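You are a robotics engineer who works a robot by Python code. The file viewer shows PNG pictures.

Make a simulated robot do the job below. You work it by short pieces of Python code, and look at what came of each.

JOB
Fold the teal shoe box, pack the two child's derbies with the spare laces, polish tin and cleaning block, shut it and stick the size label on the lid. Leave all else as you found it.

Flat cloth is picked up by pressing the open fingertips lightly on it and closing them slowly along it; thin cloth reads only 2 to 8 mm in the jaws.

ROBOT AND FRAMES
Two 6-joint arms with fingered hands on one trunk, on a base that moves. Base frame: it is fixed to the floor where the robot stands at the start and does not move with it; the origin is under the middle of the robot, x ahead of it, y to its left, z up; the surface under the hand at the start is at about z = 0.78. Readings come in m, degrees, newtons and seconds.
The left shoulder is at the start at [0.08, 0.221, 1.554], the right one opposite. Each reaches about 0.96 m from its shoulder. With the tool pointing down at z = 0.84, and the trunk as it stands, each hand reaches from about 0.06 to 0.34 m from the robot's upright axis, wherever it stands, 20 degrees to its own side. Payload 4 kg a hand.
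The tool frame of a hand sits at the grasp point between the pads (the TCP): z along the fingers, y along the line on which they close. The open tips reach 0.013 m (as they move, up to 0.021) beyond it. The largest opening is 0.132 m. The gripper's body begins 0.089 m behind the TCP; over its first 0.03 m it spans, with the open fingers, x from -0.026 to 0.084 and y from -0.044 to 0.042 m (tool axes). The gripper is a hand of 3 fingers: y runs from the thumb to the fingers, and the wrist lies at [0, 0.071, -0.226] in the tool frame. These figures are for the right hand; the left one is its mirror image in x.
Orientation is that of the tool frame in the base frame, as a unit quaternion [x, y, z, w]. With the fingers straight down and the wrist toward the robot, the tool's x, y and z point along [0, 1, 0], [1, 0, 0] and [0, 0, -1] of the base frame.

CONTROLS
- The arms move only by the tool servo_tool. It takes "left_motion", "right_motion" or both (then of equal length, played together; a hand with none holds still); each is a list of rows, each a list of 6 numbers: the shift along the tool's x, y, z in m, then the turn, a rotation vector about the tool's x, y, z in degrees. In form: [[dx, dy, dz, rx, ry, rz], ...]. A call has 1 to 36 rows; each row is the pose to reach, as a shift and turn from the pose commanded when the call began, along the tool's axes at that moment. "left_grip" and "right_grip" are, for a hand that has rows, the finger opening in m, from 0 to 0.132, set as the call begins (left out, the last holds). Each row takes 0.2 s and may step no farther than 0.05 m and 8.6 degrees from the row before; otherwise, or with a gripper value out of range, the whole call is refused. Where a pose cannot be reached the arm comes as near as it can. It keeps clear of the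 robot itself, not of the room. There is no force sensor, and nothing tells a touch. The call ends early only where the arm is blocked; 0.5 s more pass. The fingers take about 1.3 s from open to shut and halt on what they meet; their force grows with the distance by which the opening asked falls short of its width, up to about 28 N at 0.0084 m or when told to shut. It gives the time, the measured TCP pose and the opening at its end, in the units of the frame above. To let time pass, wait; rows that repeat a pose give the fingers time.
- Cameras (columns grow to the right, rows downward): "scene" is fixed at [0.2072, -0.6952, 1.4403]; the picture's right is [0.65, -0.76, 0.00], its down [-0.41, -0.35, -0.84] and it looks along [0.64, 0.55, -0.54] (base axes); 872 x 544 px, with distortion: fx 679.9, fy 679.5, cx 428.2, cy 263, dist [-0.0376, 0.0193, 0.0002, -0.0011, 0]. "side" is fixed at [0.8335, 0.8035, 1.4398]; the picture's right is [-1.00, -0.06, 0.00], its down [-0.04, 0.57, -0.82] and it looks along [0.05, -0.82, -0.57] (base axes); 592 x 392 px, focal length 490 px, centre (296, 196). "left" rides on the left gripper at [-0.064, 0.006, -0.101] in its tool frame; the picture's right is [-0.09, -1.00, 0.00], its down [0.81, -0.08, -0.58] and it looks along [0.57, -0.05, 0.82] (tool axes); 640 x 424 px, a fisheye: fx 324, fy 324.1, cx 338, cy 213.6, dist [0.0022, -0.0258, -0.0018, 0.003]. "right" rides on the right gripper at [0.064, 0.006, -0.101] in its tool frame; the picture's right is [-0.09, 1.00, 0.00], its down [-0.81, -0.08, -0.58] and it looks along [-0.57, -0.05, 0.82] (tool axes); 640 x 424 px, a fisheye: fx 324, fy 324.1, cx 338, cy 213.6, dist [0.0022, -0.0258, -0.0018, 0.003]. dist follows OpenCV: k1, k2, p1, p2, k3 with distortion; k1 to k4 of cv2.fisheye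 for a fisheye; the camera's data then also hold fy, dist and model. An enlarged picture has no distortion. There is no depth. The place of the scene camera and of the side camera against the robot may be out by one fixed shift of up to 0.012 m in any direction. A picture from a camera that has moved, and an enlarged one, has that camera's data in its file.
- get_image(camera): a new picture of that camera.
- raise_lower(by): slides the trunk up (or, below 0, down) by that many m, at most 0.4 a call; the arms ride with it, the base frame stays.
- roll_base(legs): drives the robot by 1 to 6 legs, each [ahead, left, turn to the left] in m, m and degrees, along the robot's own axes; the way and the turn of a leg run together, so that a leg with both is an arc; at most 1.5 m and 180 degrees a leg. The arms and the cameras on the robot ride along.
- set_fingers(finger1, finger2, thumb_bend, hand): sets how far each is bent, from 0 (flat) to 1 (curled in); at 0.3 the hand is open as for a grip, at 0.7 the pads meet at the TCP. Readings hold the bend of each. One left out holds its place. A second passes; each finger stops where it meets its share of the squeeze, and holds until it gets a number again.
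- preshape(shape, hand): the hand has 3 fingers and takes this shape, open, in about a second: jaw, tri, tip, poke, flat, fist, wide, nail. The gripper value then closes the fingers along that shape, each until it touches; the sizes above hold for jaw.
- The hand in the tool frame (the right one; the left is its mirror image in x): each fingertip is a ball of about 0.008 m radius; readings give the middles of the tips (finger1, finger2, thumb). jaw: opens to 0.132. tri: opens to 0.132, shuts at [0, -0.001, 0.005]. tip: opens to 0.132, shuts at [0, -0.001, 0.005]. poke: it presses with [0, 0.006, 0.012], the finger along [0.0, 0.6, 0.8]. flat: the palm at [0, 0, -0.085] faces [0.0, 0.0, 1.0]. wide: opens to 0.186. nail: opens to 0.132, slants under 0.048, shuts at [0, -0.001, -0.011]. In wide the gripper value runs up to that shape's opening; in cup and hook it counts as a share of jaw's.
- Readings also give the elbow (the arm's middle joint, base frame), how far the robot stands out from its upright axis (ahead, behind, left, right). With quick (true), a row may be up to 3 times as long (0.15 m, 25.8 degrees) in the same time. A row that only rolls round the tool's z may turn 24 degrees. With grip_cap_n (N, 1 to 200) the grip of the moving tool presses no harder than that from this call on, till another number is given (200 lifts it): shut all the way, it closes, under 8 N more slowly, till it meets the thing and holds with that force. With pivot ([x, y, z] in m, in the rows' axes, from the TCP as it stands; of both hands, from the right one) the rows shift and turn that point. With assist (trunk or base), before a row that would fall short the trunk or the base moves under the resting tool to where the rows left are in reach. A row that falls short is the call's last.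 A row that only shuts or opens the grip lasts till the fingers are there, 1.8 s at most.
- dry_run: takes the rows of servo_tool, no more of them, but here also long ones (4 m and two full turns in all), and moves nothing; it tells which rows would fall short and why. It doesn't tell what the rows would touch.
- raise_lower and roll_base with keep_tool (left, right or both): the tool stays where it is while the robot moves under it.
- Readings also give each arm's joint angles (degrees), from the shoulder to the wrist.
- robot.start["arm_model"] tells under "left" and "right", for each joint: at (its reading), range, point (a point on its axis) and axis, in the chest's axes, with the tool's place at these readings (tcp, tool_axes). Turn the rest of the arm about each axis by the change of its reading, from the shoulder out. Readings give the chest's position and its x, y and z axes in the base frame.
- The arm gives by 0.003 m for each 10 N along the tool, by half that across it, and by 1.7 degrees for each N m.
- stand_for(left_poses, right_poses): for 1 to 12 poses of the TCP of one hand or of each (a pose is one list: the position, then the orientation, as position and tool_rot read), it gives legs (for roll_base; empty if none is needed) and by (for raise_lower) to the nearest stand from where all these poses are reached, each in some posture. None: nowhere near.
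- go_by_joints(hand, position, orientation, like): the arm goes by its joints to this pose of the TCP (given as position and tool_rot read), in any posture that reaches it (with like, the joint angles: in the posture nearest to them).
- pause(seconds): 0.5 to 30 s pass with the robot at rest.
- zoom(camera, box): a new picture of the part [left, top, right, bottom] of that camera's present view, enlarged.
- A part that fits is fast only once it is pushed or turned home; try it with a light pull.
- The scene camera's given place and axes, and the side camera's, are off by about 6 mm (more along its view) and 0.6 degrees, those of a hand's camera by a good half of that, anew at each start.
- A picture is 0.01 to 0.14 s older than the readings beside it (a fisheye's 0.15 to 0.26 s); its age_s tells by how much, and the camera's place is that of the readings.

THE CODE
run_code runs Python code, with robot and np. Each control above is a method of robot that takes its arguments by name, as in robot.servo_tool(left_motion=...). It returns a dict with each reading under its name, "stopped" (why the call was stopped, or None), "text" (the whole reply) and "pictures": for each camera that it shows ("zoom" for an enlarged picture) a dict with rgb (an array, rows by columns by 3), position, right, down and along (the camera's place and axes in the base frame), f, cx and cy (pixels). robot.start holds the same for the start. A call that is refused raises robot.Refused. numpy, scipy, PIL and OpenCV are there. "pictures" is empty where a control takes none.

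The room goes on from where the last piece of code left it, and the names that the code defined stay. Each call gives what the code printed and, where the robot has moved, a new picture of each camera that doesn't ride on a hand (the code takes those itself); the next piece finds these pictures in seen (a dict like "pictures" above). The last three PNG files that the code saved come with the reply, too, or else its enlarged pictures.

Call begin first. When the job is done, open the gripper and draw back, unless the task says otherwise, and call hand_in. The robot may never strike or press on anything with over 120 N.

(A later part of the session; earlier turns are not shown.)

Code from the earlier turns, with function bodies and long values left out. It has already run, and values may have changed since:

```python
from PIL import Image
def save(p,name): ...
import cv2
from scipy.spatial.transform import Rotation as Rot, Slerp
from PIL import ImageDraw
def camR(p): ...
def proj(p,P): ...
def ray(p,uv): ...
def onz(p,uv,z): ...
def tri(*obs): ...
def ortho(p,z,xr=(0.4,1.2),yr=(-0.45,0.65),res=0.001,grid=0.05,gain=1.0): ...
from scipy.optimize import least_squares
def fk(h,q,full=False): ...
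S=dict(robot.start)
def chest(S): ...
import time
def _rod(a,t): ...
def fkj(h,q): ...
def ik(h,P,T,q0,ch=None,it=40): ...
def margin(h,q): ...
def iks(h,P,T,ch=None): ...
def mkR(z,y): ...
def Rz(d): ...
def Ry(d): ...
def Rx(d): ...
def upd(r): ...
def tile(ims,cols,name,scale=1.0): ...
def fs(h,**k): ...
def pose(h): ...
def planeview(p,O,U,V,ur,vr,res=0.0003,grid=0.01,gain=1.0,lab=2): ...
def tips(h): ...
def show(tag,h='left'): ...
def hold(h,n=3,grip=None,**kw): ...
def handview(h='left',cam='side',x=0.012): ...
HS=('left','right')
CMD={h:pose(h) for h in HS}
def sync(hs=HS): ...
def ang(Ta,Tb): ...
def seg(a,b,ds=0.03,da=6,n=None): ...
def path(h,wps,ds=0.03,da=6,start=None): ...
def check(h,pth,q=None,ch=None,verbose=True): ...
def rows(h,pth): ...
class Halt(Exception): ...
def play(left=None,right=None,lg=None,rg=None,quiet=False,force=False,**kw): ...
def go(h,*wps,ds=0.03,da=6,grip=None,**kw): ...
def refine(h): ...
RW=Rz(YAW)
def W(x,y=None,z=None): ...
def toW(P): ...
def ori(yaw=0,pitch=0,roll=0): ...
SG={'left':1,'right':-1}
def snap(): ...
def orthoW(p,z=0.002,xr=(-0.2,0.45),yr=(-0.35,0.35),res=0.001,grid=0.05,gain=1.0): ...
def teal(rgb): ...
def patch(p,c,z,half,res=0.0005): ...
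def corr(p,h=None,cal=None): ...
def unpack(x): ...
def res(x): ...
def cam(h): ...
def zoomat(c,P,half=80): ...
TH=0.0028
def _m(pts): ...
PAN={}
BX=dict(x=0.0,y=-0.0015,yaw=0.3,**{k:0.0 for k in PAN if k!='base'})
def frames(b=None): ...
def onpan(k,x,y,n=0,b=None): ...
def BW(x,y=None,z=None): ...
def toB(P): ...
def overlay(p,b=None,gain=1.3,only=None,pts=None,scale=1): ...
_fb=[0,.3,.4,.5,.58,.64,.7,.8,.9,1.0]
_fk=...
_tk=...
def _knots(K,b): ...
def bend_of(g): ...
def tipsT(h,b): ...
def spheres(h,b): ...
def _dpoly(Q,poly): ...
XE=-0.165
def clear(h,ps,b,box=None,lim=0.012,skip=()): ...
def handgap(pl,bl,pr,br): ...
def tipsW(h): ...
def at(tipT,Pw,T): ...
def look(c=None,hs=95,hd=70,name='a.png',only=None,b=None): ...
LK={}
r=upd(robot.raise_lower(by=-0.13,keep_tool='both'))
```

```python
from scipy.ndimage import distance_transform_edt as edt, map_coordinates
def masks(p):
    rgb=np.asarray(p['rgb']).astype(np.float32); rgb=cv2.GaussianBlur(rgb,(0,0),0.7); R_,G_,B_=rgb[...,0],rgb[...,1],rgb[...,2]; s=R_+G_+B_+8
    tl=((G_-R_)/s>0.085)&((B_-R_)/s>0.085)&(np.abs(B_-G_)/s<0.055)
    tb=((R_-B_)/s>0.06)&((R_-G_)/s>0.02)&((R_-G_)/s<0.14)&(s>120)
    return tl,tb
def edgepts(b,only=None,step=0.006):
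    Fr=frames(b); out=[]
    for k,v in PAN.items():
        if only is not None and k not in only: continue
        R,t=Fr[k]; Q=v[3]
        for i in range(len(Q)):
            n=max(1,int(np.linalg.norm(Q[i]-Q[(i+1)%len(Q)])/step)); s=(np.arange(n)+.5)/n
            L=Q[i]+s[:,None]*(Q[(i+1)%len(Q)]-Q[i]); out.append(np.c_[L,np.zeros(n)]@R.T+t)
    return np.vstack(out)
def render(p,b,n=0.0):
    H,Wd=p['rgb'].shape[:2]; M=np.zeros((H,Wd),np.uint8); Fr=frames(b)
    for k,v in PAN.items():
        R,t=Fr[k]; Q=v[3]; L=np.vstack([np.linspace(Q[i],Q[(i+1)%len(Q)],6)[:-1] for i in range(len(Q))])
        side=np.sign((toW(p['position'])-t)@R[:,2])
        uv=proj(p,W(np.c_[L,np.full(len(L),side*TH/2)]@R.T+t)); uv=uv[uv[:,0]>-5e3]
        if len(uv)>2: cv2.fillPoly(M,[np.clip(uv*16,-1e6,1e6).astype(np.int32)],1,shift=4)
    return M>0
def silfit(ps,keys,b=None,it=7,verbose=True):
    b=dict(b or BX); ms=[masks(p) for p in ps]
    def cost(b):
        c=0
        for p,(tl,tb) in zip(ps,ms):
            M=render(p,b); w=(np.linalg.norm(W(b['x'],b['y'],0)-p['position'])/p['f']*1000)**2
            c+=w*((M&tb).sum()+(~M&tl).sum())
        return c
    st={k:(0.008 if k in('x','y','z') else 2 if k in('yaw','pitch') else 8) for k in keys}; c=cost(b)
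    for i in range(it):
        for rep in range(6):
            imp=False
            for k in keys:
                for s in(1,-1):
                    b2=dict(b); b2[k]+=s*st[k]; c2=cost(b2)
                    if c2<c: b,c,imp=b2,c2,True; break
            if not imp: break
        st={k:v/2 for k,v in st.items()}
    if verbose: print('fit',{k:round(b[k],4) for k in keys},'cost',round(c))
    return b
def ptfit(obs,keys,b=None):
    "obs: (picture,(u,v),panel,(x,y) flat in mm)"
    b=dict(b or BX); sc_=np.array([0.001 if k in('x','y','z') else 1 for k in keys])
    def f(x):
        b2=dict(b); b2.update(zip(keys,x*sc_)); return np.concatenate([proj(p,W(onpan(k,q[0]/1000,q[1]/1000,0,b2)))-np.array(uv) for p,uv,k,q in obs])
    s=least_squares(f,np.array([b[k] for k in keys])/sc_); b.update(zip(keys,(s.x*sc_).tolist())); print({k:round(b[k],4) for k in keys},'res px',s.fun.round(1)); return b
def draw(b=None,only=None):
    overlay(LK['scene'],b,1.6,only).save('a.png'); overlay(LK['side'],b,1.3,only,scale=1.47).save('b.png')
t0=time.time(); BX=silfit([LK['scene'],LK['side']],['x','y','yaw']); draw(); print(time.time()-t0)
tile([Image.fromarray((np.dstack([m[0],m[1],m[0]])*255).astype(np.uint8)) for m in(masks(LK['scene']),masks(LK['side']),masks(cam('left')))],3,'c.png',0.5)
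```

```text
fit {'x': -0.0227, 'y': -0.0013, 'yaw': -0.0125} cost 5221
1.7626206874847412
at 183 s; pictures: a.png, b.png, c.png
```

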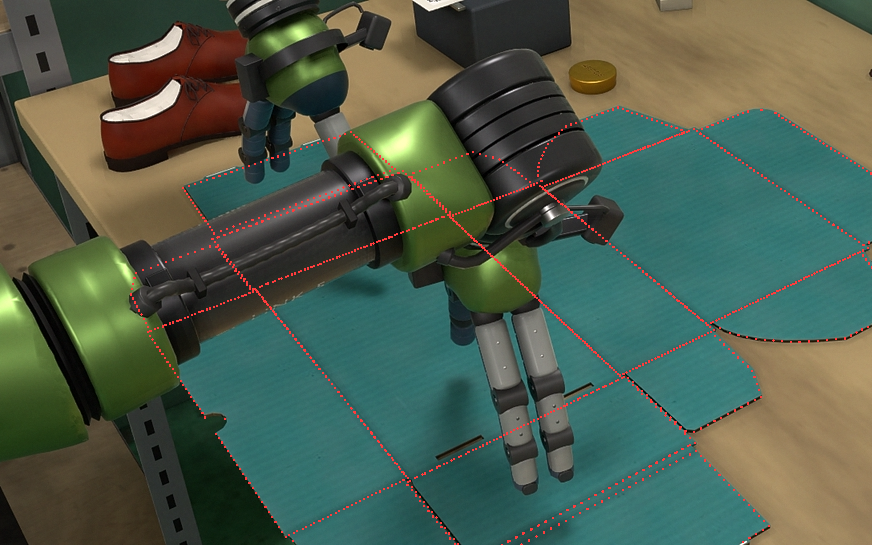

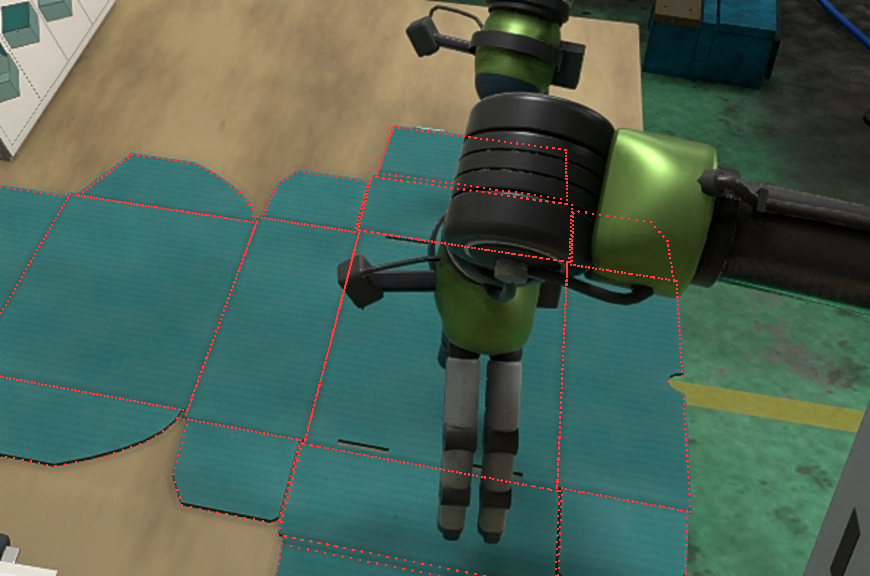

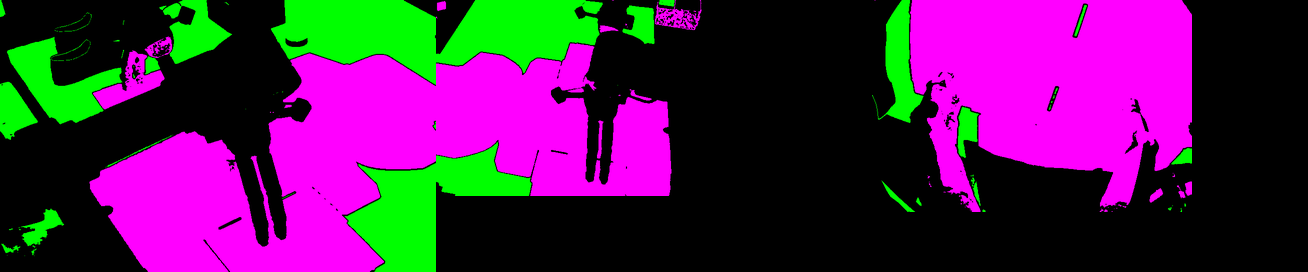

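```python
def setf(h,f1=None,f2=None,t=None,wait=0.0):
    k={n:float(v) for n,v in(('finger1',f1),('finger2',f2),('thumb_bend',t)) if v is not None}
    r=upd(robot.set_fingers(hand=h,**k))
    if wait: upd(robot.pause(seconds=wait))
    return r
for h in HS: setf(h,0.15,0.15,0.15)
def both(f,**k): return play(path('left',f('left',1),**{a:b for a,b in k.items() if a in('ds','da')}),path('right',f('right',-1),**{a:b for a,b in k.items() if a in('ds','da')}),**{a:b for a,b in k.items() if a not in('ds','da')})
both(lambda h,s:[(W(0.025,s*0.15,0.03),ori(s*100,0))])
both(lambda h,s:[(W(0.025,s*0.15,0.004),None)],ds=0.008)
print([(tipsW(h)*1000).round(1).tolist() for h in HS])
both(lambda h,s:[(W(-0.025,s*0.15,0.004),None)],ds=0.006)
print([(tipsW(h)*1000).round(1).tolist() for h in HS])
BX['x']-=0.04; look(hs=130,hd=100); BX=silfit([LK['scene'],LK['side']],['x','y','yaw']); draw()
```

```text
left at [0.7567 0.1447 0.8081] err mm [ 2.5  2.6 -1.9] deg 0.4 w 0.1649
right at [ 0.6947 -0.1517  0.8099] err mm [-0.2  0.3 -0.1] deg 0.2 w 0.1656
left at [0.7569 0.1444 0.7859] err mm [2.7 2.3 1.9] deg 0.5 w 0.1668
right at [ 0.6949 -0.1524  0.787 ] err mm [ 0.  -0.4  3. ] deg 0.2 w 0.1669
[[[23.7, 244.2, 9.2], [0.9, 238.8, 8.8], [42.0, 63.0, 9.1]], [[21.4, -242.2, 10.1], [-3.0, -238.0, 9.1], [40.7, -60.9, 10.7]]]
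left at [0.7087 0.1528 0.786 ] err mm [3.6 0.8 2. ] deg 0.5 w 0.1678
right at [ 0.6471 -0.1429  0.7867] err mm [ 1.3 -0.8  2.7] deg 0.4 w 0.1673
[[[-25.2, 242.9, 9.5], [-48.9, 239.5, 8.8], [-7.0, 61.1, 10.1]], [[-27.1, -242.3, 10.1], [-50.7, -238.0, 10.0], [-7.9, -60.3, 11.4]]]
fit {'x': -0.0599, 'y': -0.0003, 'yaw': 0.05} cost 4429
at 190 s; pictures: scene, side, a.png, b.png
```

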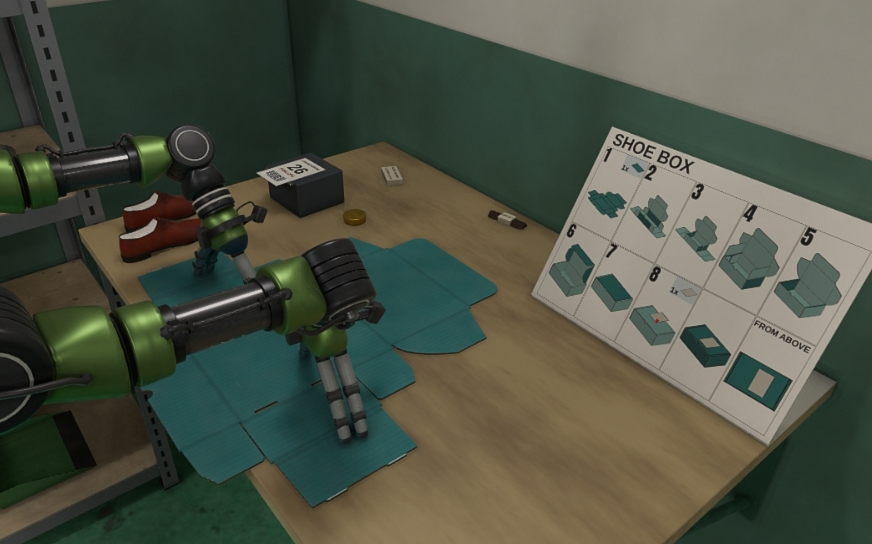

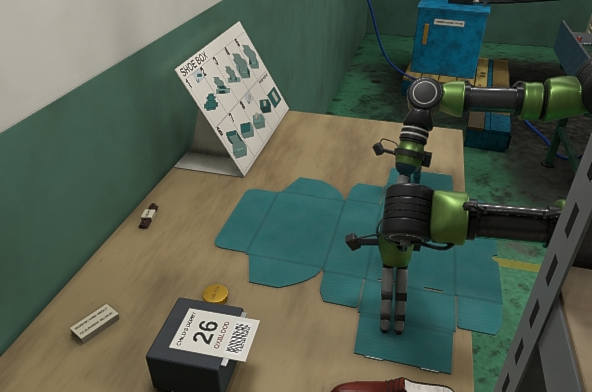

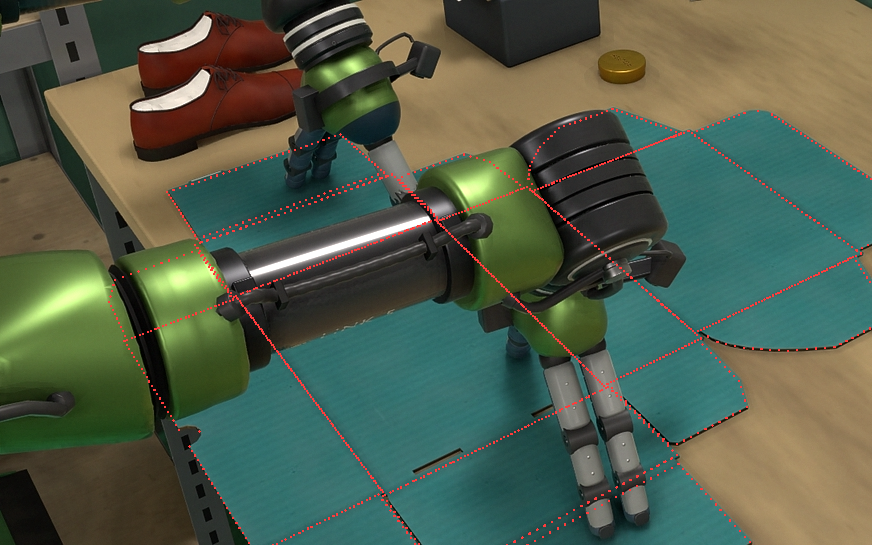

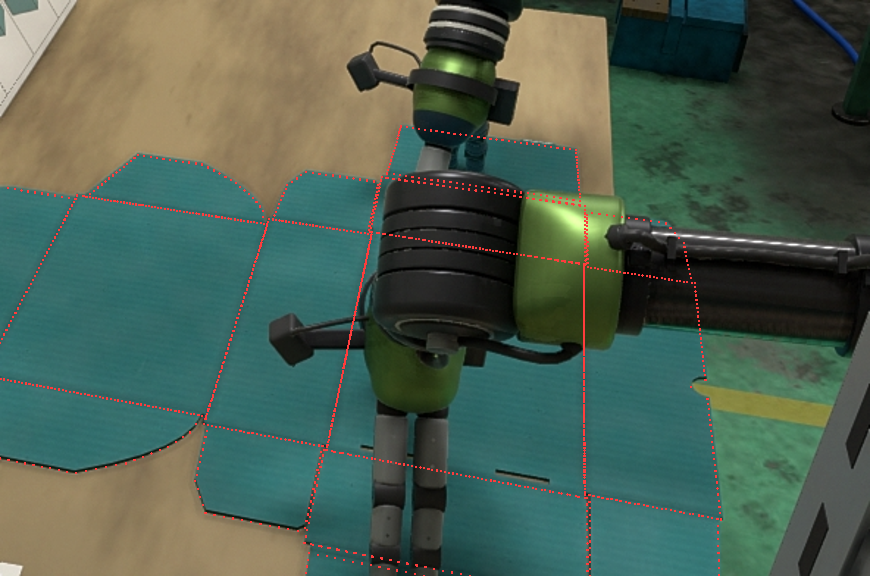

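```python
both(lambda h,s:[(W(-0.025,s*0.15,0.06),None)],ds=0.015)
r=upd(robot.roll_base(legs=[[-0.12,0,0]],keep_tool='both')); print(r['stopped'],S['robot x, y, heading'],toW(S['chest position'])); sync()
def oriB(yaw=0,pitch=0,roll=0,head=0): return Rz(BX['yaw']+head)@ori(yaw,pitch,roll)
def touch(h,T,b,k,xy,side,box,tip=0,gap=0.0,names=None):
    "pose with the given tip over flat point xy of panel k, backed along the normal till the hand just touches it"
    R,t=frames(box)[k]; n=R[:,2]*side; c=R@np.array([xy[0],xy[1],0])+t; sp,nm=spheres(h,b); tt=tipsT(h,b)[tip]
    if names: sp=sp[[any(a.startswith(z) for z in names) for a in nm]]
    off=0.06
    for i in range(60):
        P=W(c+n*off)-T@tt; C=toW(P+sp[:,:3]@T.T); d=(_dpoly((C-t)@R,PAN[k][3])-sp[:,3]).min()-gap
        if abs(d)<1e-4: break
        off-=min(d,0.01)*0.9
    return P,T
b4=(0.4,0.4,0.4)
def frontpose(th,gap=0.0,head=15):
    T=oriB(-90,min(65,172-th),0,head); r=np.interp(th,[0,40,90],[0.070,0.068,0.064])
    return touch('right',T,b4,'F',(-0.082-r,-0.04),-1,dict(BX,F=th),0,gap)
hl=(BW(0.035,0.13,0.004),oriB(100,0))
st=frontpose(0,0.006); pre=(st[0]+RW@[-0.05,0,0],st[1]); up=(pre[0]+[0,0,0.12],st[1])
pr=path('right',[up,pre,st]+[frontpose(t) for t in range(0,126,5)]); check('right',pr)
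for t in(0,20,60,90,125): print(t,toB(frontpose(t)[0]),clear('right',frontpose(t),b4,dict(BX,F=t),0.02),clear('left',hl,(.15,.15,.15),dict(BX,F=t),0.03,('base','table')),handgap(hl,(.15,.15,.15),frontpose(t),b4))
q=None
for w in (up,pre,st,frontpose(45),frontpose(90)): print(iks('right',*w)[0].round())
```

```text
left at [0.7077 0.1533 0.8397] err mm [ 2.6  1.3 -0.3] deg 0.3 w 0.1668
right at [ 0.6444 -0.1416  0.8392] err mm [-1.4  0.5 -0.8] deg 0.2 w 0.1651
None [-0.0053, 0.1425, -11.2] [-0.7162 -0.0002  0.6441]
check right n 44 margin 37@0 err 0.0002 maxstep 15 [-19.   1.   0.  85.  52. -51.  54.]
0 [-0.1763  0.0135 -0.0251] {'F': (0, 'f1.2')} {'B': (24, 'th.3tip'), 'oL': (-2, 'f2.3tip'), 'sL': (-3, 'f2.3tip'), 'iL': (-3, 'f1.3tip')} (203, 'th.3tip', 'f1.3tip')
20 [-0.1752  0.0135  0.005 ] {'F': (0, 'f1.3')} {'B': (24, 'th.3tip'), 'oL': (-2, 'f2.3tip'), 'sL': (-3, 'f2.3tip'), 'iL': (-3, 'f1.3tip')} (197, 'clip', 'th.3tip')
60 [-0.1479  0.0135  0.0453] {'F': (0, 'f1.3tip')} {'B': (24, 'th.3tip'), 'oL': (-2, 'f2.3tip'), 'sL': (-3, 'f2.3tip'), 'iL': (-3, 'f1.3tip')} (155, 'clip', 'th.3tip')
90 [-0.116   0.0135  0.0566] {'F': (0, 'f1.3tip')} {'B': (24, 'th.3tip'), 'oL': (-2, 'f2.3tip'), 'sL': (-3, 'f2.3tip'), 'iL': (-3, 'f1.3tip')} (124, 'clip', 'th.3tip')
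125 [-0.0797  0.013   0.0541] {'F': (0, 'f1.3tip')} {'B': (24, 'th.3tip'), 'oL': (-2, 'f2.3tip'), 'sL': (-3, 'f2.3tip'), 'iL': (-3, 'f1.3tip')} (100, 'clip', 'th.3tip')
[-32. -24.   0. 103.  69. -26.  31.]
[-32. -16.   0.  75. 112. -26. -16.]
[-26.  -9.   0.  69. 104. -31. -11.]
[-25. -13.   0.  85.  83. -31.  13.]
[-21.  -8.   0.  85.  76. -35.  20.]
at 195 s; pictures: scene, side
```

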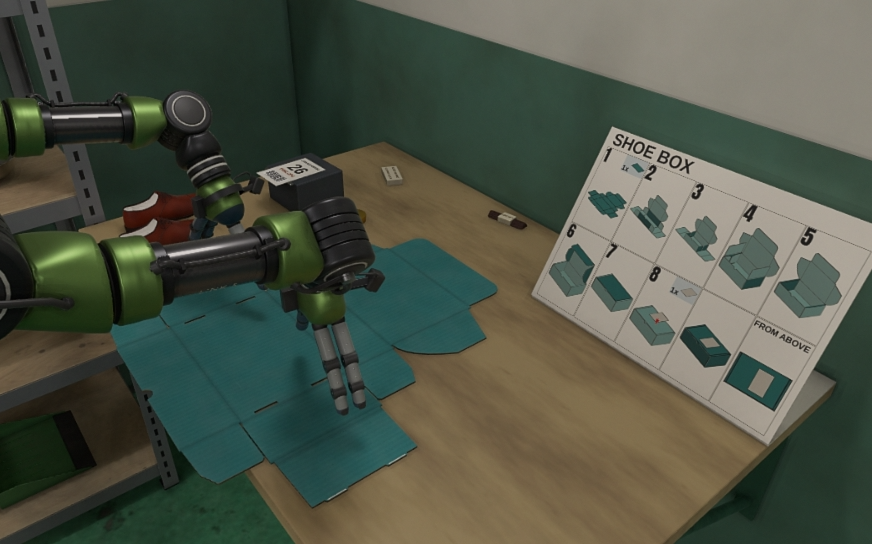

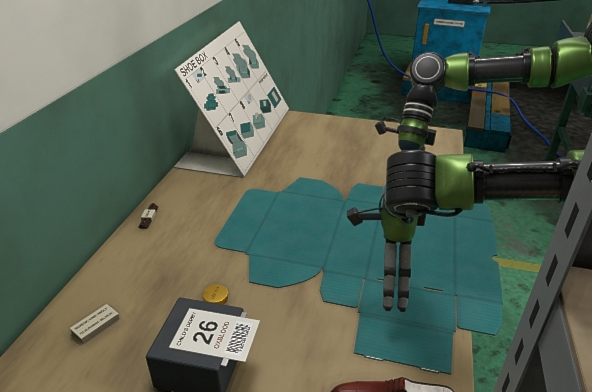

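```python
hl=(BW(0.02,0.09,0.004),oriB(100,0))
play(path('left',[(hl[0]+[0,0,0.03],hl[1])]),path('right',[(up[0]+[0,0,0.02],up[1])]),rg=0.1)
for h in HS: refine(h)
play(path('left',[hl],ds=0.008),path('right',[pre]))
go('right',st,ds=0.015)
print(tips('right'))
play(right=path('right',[frontpose(t) for t in range(0,61,4)]))
BX['F']=60; look(BW(-0.05,0,0.03),hs=110,hd=80); save(cam('right'),'c.png')
```

```text
left at [0.6762 0.0973 0.813 ] err mm [-2.4  1.4 -1. ] deg 0.2 w 0.1664
right at [0.4222 0.0701 0.8861] err mm [ 0.1  0.7 -2.5] deg 0.3 w 0.1002
left at [0.678  0.0959 0.8164] err mm [-0.6  0.   2.4] deg 0.2 w 0.1665
right at [0.4206 0.0694 0.8901] err mm [-1.5 -0.   1.5] deg 0.4 w 0.1002
check left n 4 margin 3@3 err 0.0062 maxstep 11 [ -6.  52.   0.   5.  48. -56.  79.]
Traceback (most recent call last):
  File "code27", line 5, in <module>
    play(path('left',[hl],ds=0.008),path('right',[pre]))
    ~~~~^^^^^^^^^^^^^^^^^^^^^^^^^^^^^^^^^^^^^^^^^^^^^^^^
  File "code14", line 34, in play
    check(h,p); raise Halt('out of reach '+h)
                ^^^^^^^^^^^^^^^^^^^^^^^^^^^^^
Halt: out of reach left
at 199 s; pictures: scene, side
```

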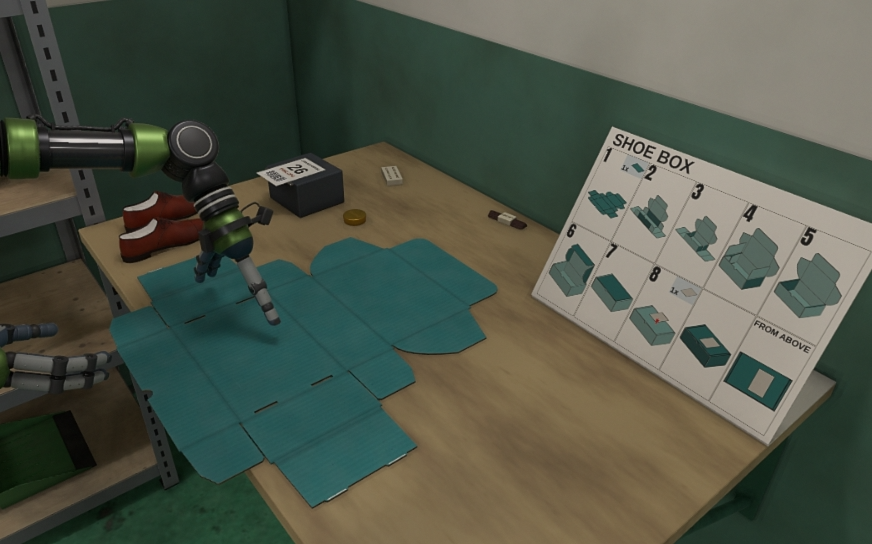

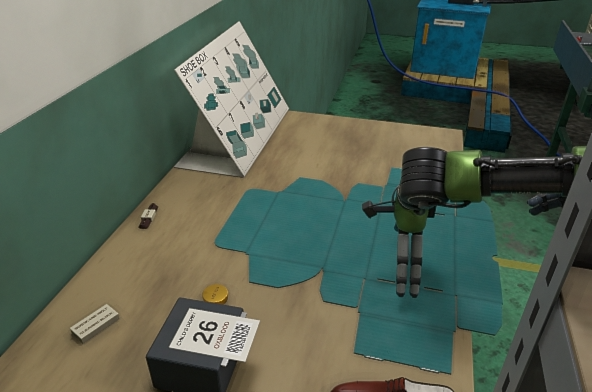

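```python
def settle(hs=HS,n=4):
    "free air only: average several readings to learn the commanded pose, then go back to the intended pose"
    hs=[hs] if isinstance(hs,str) else hs; tg={h:CMD[h] for h in hs}; E={h:[] for h in hs}
    for i in range(n):
        d=np.array([0,0,0.002*(1-i%2)+0.001])
        play(**{h:[(tg[h][0]+d,tg[h][1])]*2 for h in hs},quiet=True,force=True)
        for h in hs:
            P,T=pose(h); E[h].append(np.r_[P-CMD[h][0],Rot.from_matrix(T@CMD[h][1].T).as_rotvec()])
    for h in hs:
        e=np.mean(E[h],0); CMD[h]=(CMD[h][0]+e[:3],Rot.from_rotvec(e[3:]).as_matrix()@CMD[h][1])
    play(**{h:[tg[h]] for h in hs},quiet=True,force=True)
    print('settle',{h:(np.mean(E[h],0)[:3]*1000).round(1).tolist() for h in hs})
def trunk(by,keep='both'):
    r=upd(robot.raise_lower(by=by,keep_tool=keep) if keep else robot.raise_lower(by=by)); print('trunk',r['stopped'],toW(S['chest position']))
    for h in HS:
        if not keep or keep not in('both',h) or np.linalg.norm(pose(h)[0]-CMD[h][0])>0.005: sync([h])
def roll(legs,keep='both'):
    r=upd(robot.roll_base(legs=legs,keep_tool=keep) if keep else robot.roll_base(legs=legs)); print('roll',r['stopped'],toW(S['chest position']),S['robot x, y, heading'])
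    for h in HS:
        if not keep or keep not in('both',h) or np.linalg.norm(pose(h)[0]-CMD[h][0])>0.005: sync([h])
trunk(-0.06); settle()
check('right',path('right',[pre,st]+[frontpose(t) for t in range(0,126,5)]))
play(path('left',[hl],ds=0.008),path('right',[pre]))
go('right',st,ds=0.015)
print(tips('right'))
play(right=path('right',[frontpose(t) for t in range(0,61,4)]))
BX['F']=60; look(BW(-0.05,0,0.03),hs=110,hd=80); save(cam('right'),'c.png')
```

```text
trunk None [-0.719   0.001   0.5854]
settle {'left': [1.2, 0.2, 1.0], 'right': [-2.0, 0.0, 1.5]}
check right n 33 margin 34@0 err 0.0002 maxstep 11 [-18.   0.   0.  96.  46. -57.  63.]
left at [0.678  0.0959 0.787 ] err mm [-0.6  0.   3. ] deg 0.5 w 0.1698
right at [0.4222 0.0688 0.7491] err mm [ 0.1 -0.6  0.5] deg 0.4 w 0.1002
right at [0.4713 0.0594 0.7488] err mm [ 0.2 -0.2  0.2] deg 0.4 w 0.1002
[[ 0.0121  0.058   0.0054]
 [-0.0117  0.0578  0.0059]
 [-0.0007 -0.0593  0.0046]]
right at [0.4973 0.0526 0.8232] err mm [-1.6 -1.4 -2.1] deg 0.9 w 0.1003
at 211 s; pictures: scene, side, a.png, b.png, c.png
```

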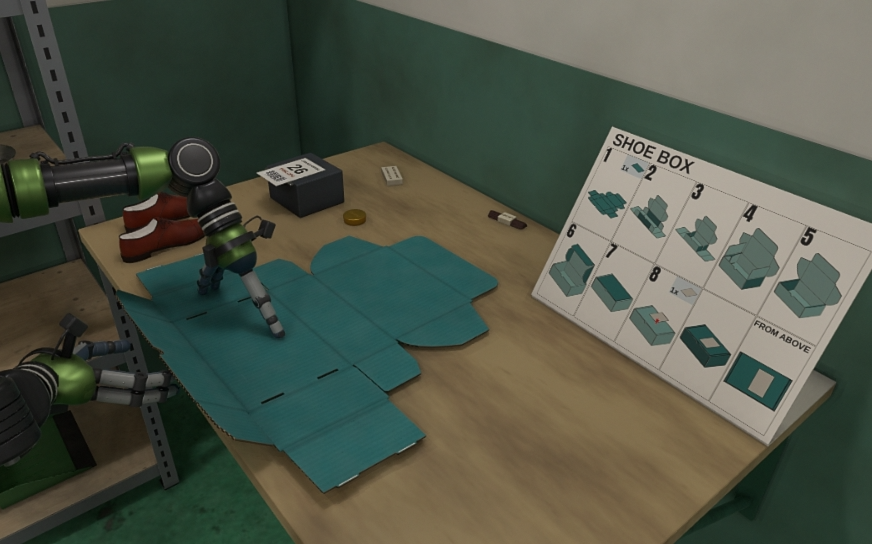

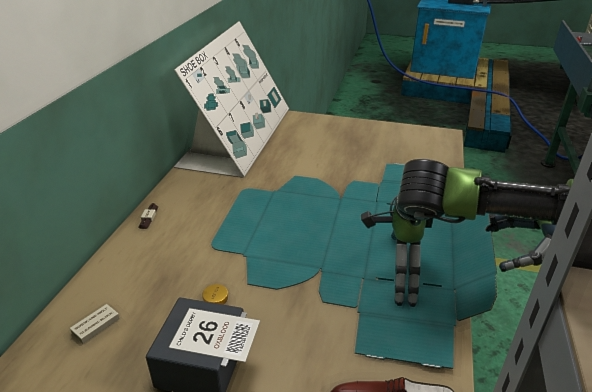

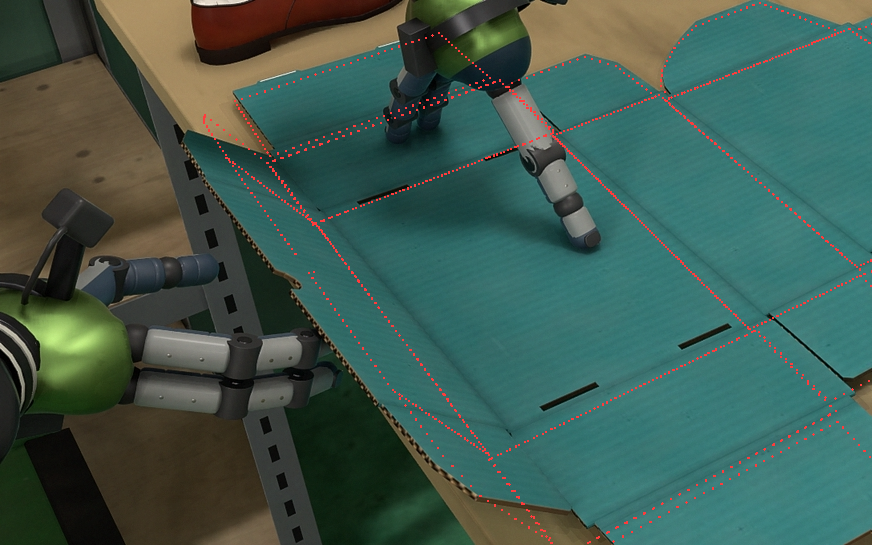

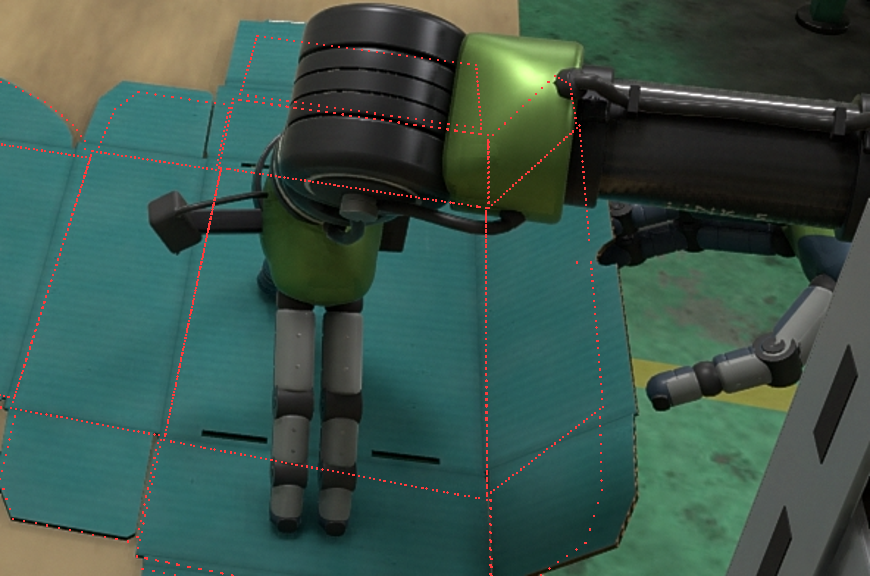

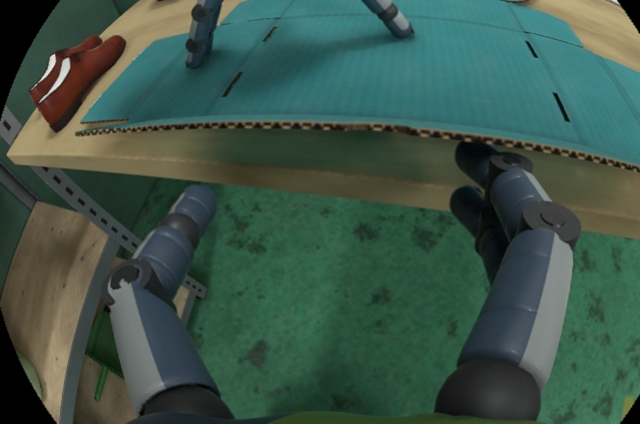

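```python
b=dict(BX,pitch=5,z=0.007,B=5,F=35)
b=silfit([LK['scene'],LK['side'],corr(seen['scene'],'scene'),corr(seen['side'],'side')],['x','y','yaw','pitch','z','B','F'],b); draw(b)
print(tipsW('left'),tipsW('right'),pose('left')[0]-CMD['left'][0],tips('left'))
```

```text
fit {'x': -0.0525, 'y': -0.0018, 'yaw': 1.8, 'pitch': 4.5312, 'z': 0.0075, 'B': 5, 'F': 36.625} cost 31093
[[-0.043   0.1783  0.0134]
 [-0.0668  0.1747  0.0143]
 [-0.0199 -0.0015  0.016 ]] [[-0.1851 -0.0423  0.0515]
 [-0.1946 -0.0444  0.0297]
 [-0.2199  0.0699  0.041 ]] [ 0.0021 -0.0004  0.0077] [[-0.0117  0.0879 -0.0004]
 [ 0.0123  0.0889 -0.0015]
 [-0.0003 -0.093  -0.0056]]
at 211 s; pictures: a.png, b.png
```

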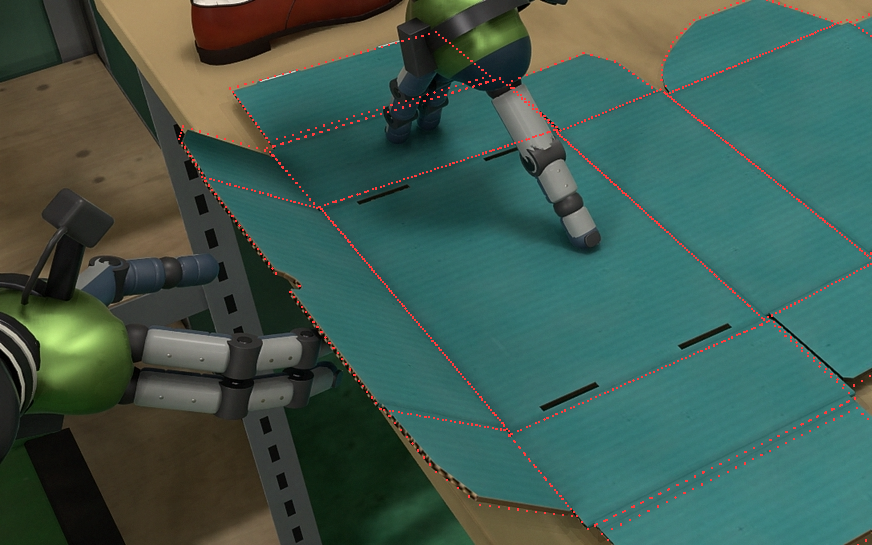

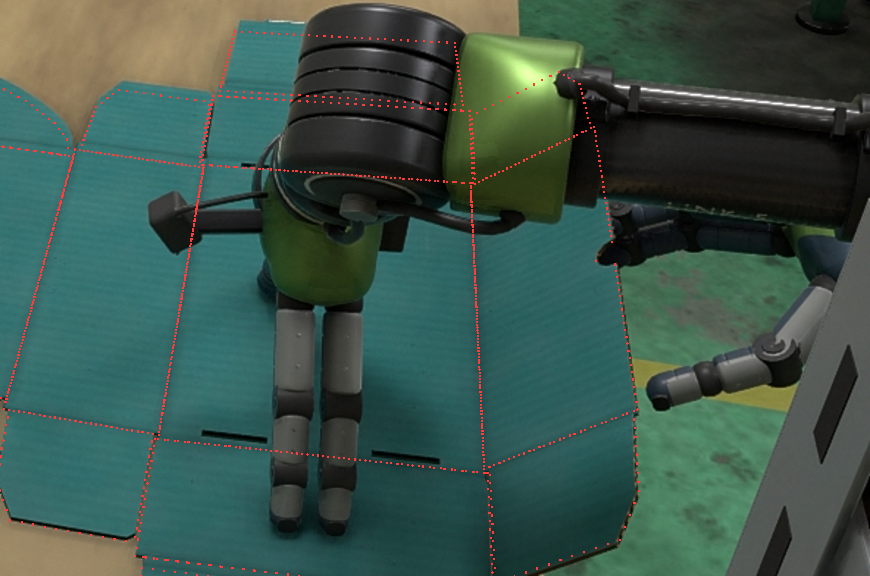

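```python
play(right=path('right',[frontpose(t) for t in range(55,-1,-8)]+[st,pre]))
def fitnow(keys,b=None,c=None,hs=120,hd=90,extra=()):
    global BX
    look(c,hs,hd); BX=silfit([LK['scene'],LK['side']]+list(extra),keys,b); draw()
b.update(pitch=0,z=0,B=0,F=15)
fitnow(['x','y','yaw','B','F'],b); save(cam('right'),'c.png')
```

```text
right at [0.4225 0.0691 0.748 ] err mm [ 0.4 -0.3 -0.6] deg 0.4 w 0.1002
fit {'x': -0.057, 'y': -0.0015, 'yaw': 0.6125, 'B': 0.25, 'F': 16.875} cost 3259
at 213 s; pictures: scene, side, a.png, b.png, c.png
```

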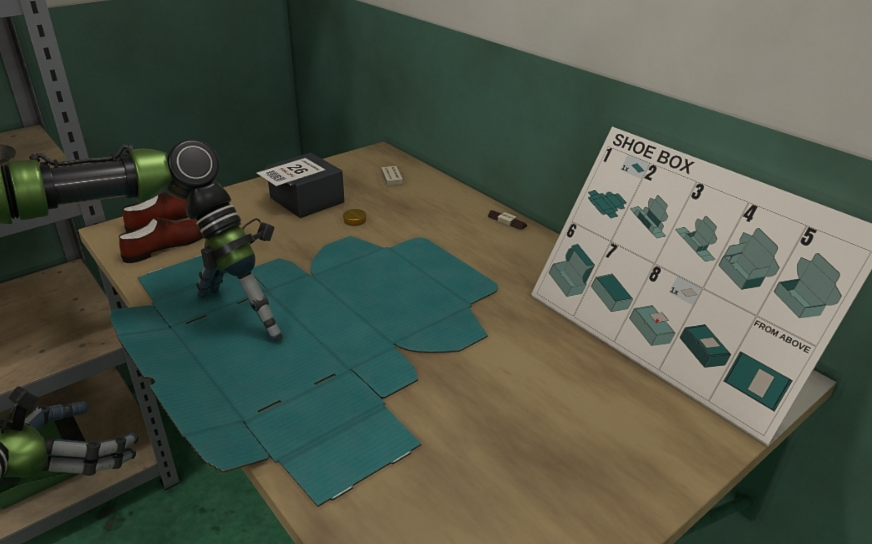

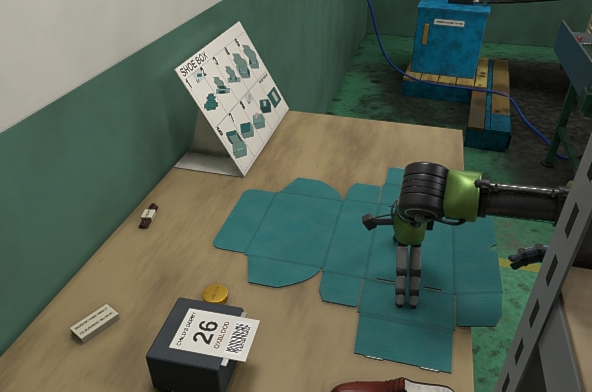

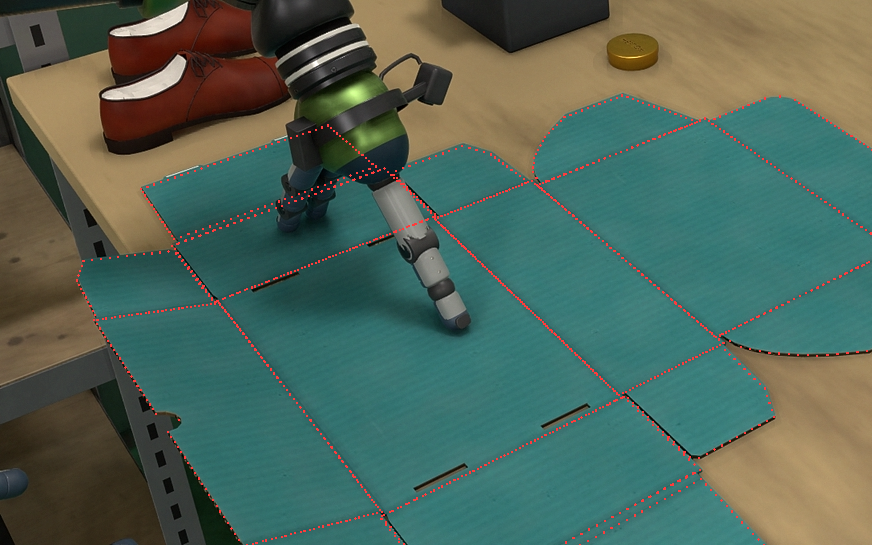

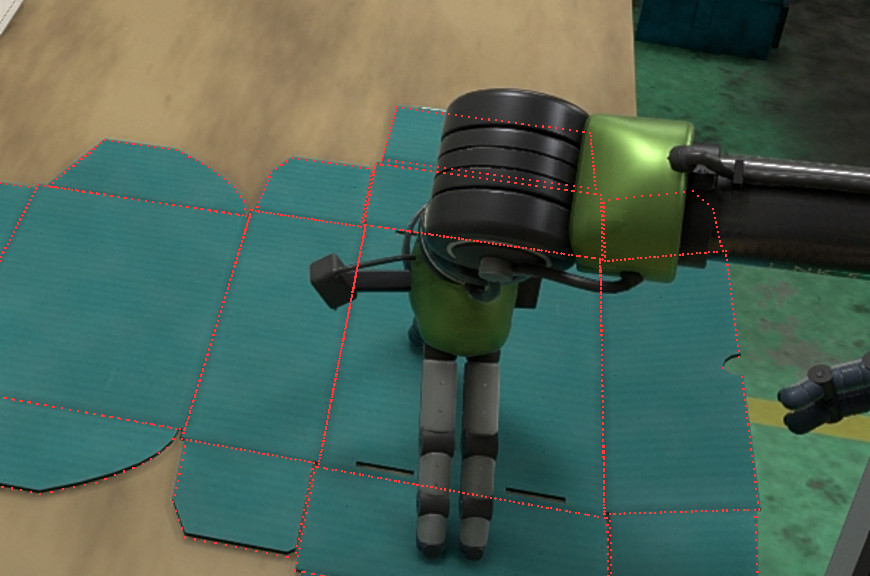

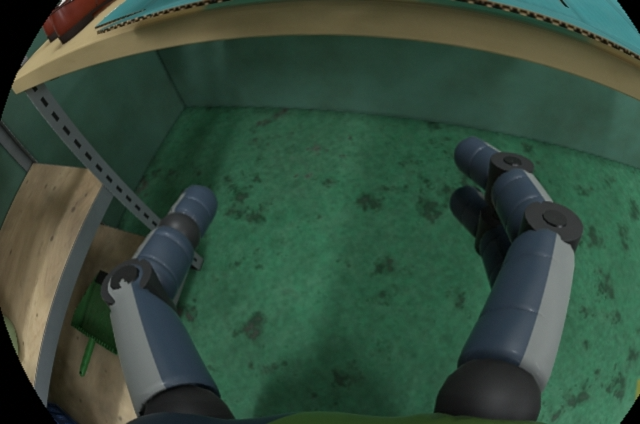

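```python
b3=(.3,.3,.3)
go('left',(CMD['left'][0]+[0,0,0.04],None),ds=0.02)
hl=(BW(-0.018,0.035,0.0095),oriB(90,0))
go('left',(hl[0]+[0,0,0.035],hl[1]),grip=0.132); hold('left',3)
print(clear('left',hl,b3,dict(BX,F=115),0.02),handgap(hl,b3,frontpose(115),b4))
go('left',hl,ds=0.008); print(tipsW('left'))
go('right',frontpose(8,0.004),ds=0.02)
play(right=path('right',[frontpose(t) for t in range(12,111,4)]+[frontpose(110)]))
print(tipsW('left'),pose('left')[0]-CMD['left'][0])
fitnow(['x','y','yaw','F'],dict(BX,F=105))
```

```text
left at [0.6774 0.0945 0.823 ] err mm [-1.2 -1.4 -1. ] deg 0.6 w 0.1662
left at [0.6318 0.0448 0.825 ] err mm [-0.9 -2.7  0.5] deg 0.3 w 0.132
{'table': (-4, 'f1.3tip'), 'base': (-7, 'f1.3tip'), 'F': (7, 'f2.1'), 'oL': (11, 'f2.3tip')} (30, 'th.1', 'f1.3tip')
left at [0.6346 0.0474 0.7947] err mm [ 1.9 -0.1  5.2] deg 0.3 w 0.132
[[-0.0627  0.1071  0.0104]
 [-0.0869  0.108   0.0101]
 [-0.0727 -0.0418  0.0105]]
right at [0.4699 0.055  0.7624] err mm [-1.7 -1.4 -0.5] deg 0.3 w 0.1002
right at [0.5527 0.0391 0.8367] err mm [-1.3 -1.5  0.1] deg 0.5 w 0.1008
[[-0.0625  0.1076  0.009 ]
 [-0.0866  0.1049  0.0096]
 [-0.0719 -0.0432  0.0089]] [ 0.0015 -0.001   0.0053]
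fit {'x': -0.0542, 'y': -0.0021, 'yaw': 1.2375, 'F': 128.5} cost 4367
at 225 s; pictures: scene, side, a.png, b.png
```

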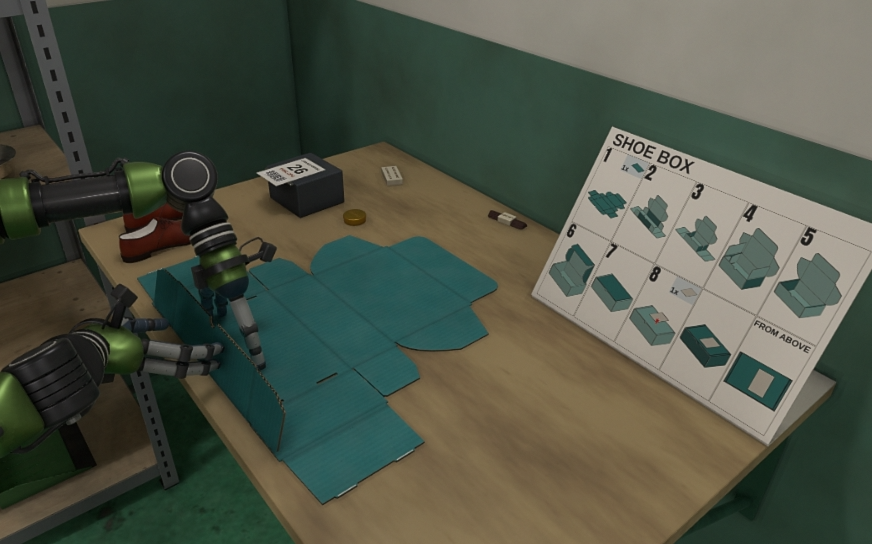

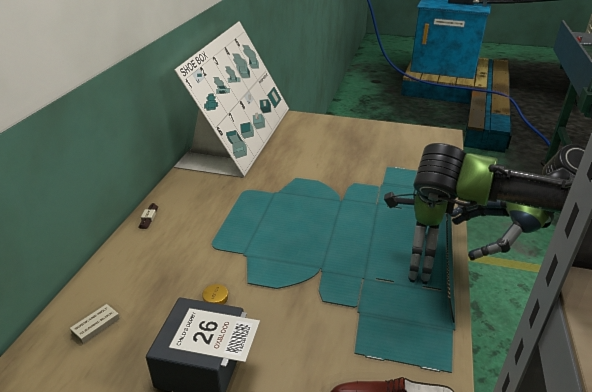

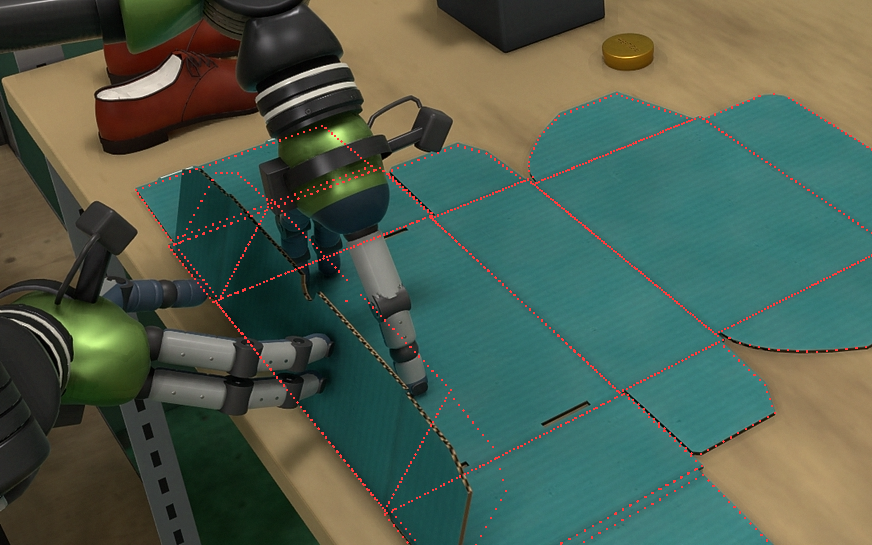

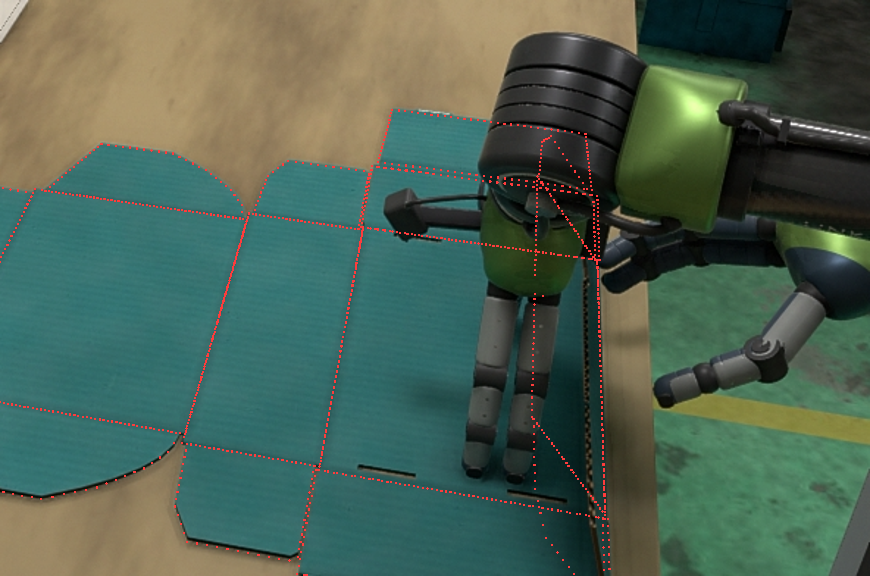

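```python
def edgemap(p):
    if 'em' not in p:
        g=np.log(np.asarray(p['rgb']).astype(np.float32)+12); g=cv2.GaussianBlur(g,(0,0),0.8)
        m=np.sqrt((cv2.Sobel(g,-1,1,0)**2+cv2.Sobel(g,-1,0,1)**2).sum(-1)); m=np.minimum(m,0.6)
        tl,_=masks(p); near=cv2.dilate(tl.astype(np.uint8),np.ones((7,7)))>0
        p['em']=cv2.GaussianBlur(m*near,(0,0),1.5)
    return p['em']
def kids(k): 
    out=[k]
    for c,v in PAN.items():
        if v[0]==k: out+=kids(c)
    return out
def escore(ps,b,only):
    Q=W(edgepts(b,only,0.003)); s=0
    for p in ps:
        uv=proj(p,Q); s+=map_coordinates(edgemap(p),[uv[:,1],uv[:,0]],order=1,cval=0).mean()
    return s
def scan(k,lo,hi,ps=None,b=None,only=None,step=0.5):
    ps=ps or [LK['scene'],LK['side']]; b=b or BX; A=np.arange(lo,hi,step); s=np.array([escore(ps,dict(b,**{k:a}),only or [k]) for a in A])
    b[k]=float(A[s.argmax()]); print(k,b[k],'score %.2f (median %.2f)'%(s.max(),np.median(s))); return b[k]
scan('F',80,125,only=kids('F'))
play(right=path('right',[frontpose(t) for t in range(105,49,-5)]+[frontpose(50,0.02)]))
look(); scan('F',40,120,only=kids('F')); draw()
```

```text
F 107.5 score 0.75 (median 0.54)
right at [0.4801 0.0526 0.8044] err mm [ 0.9  0.2 -0.6] deg 0.4 w 0.1004
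F 71.5 score 0.62 (median 0.42)
at 228 s; pictures: scene, side, a.png, b.png
```

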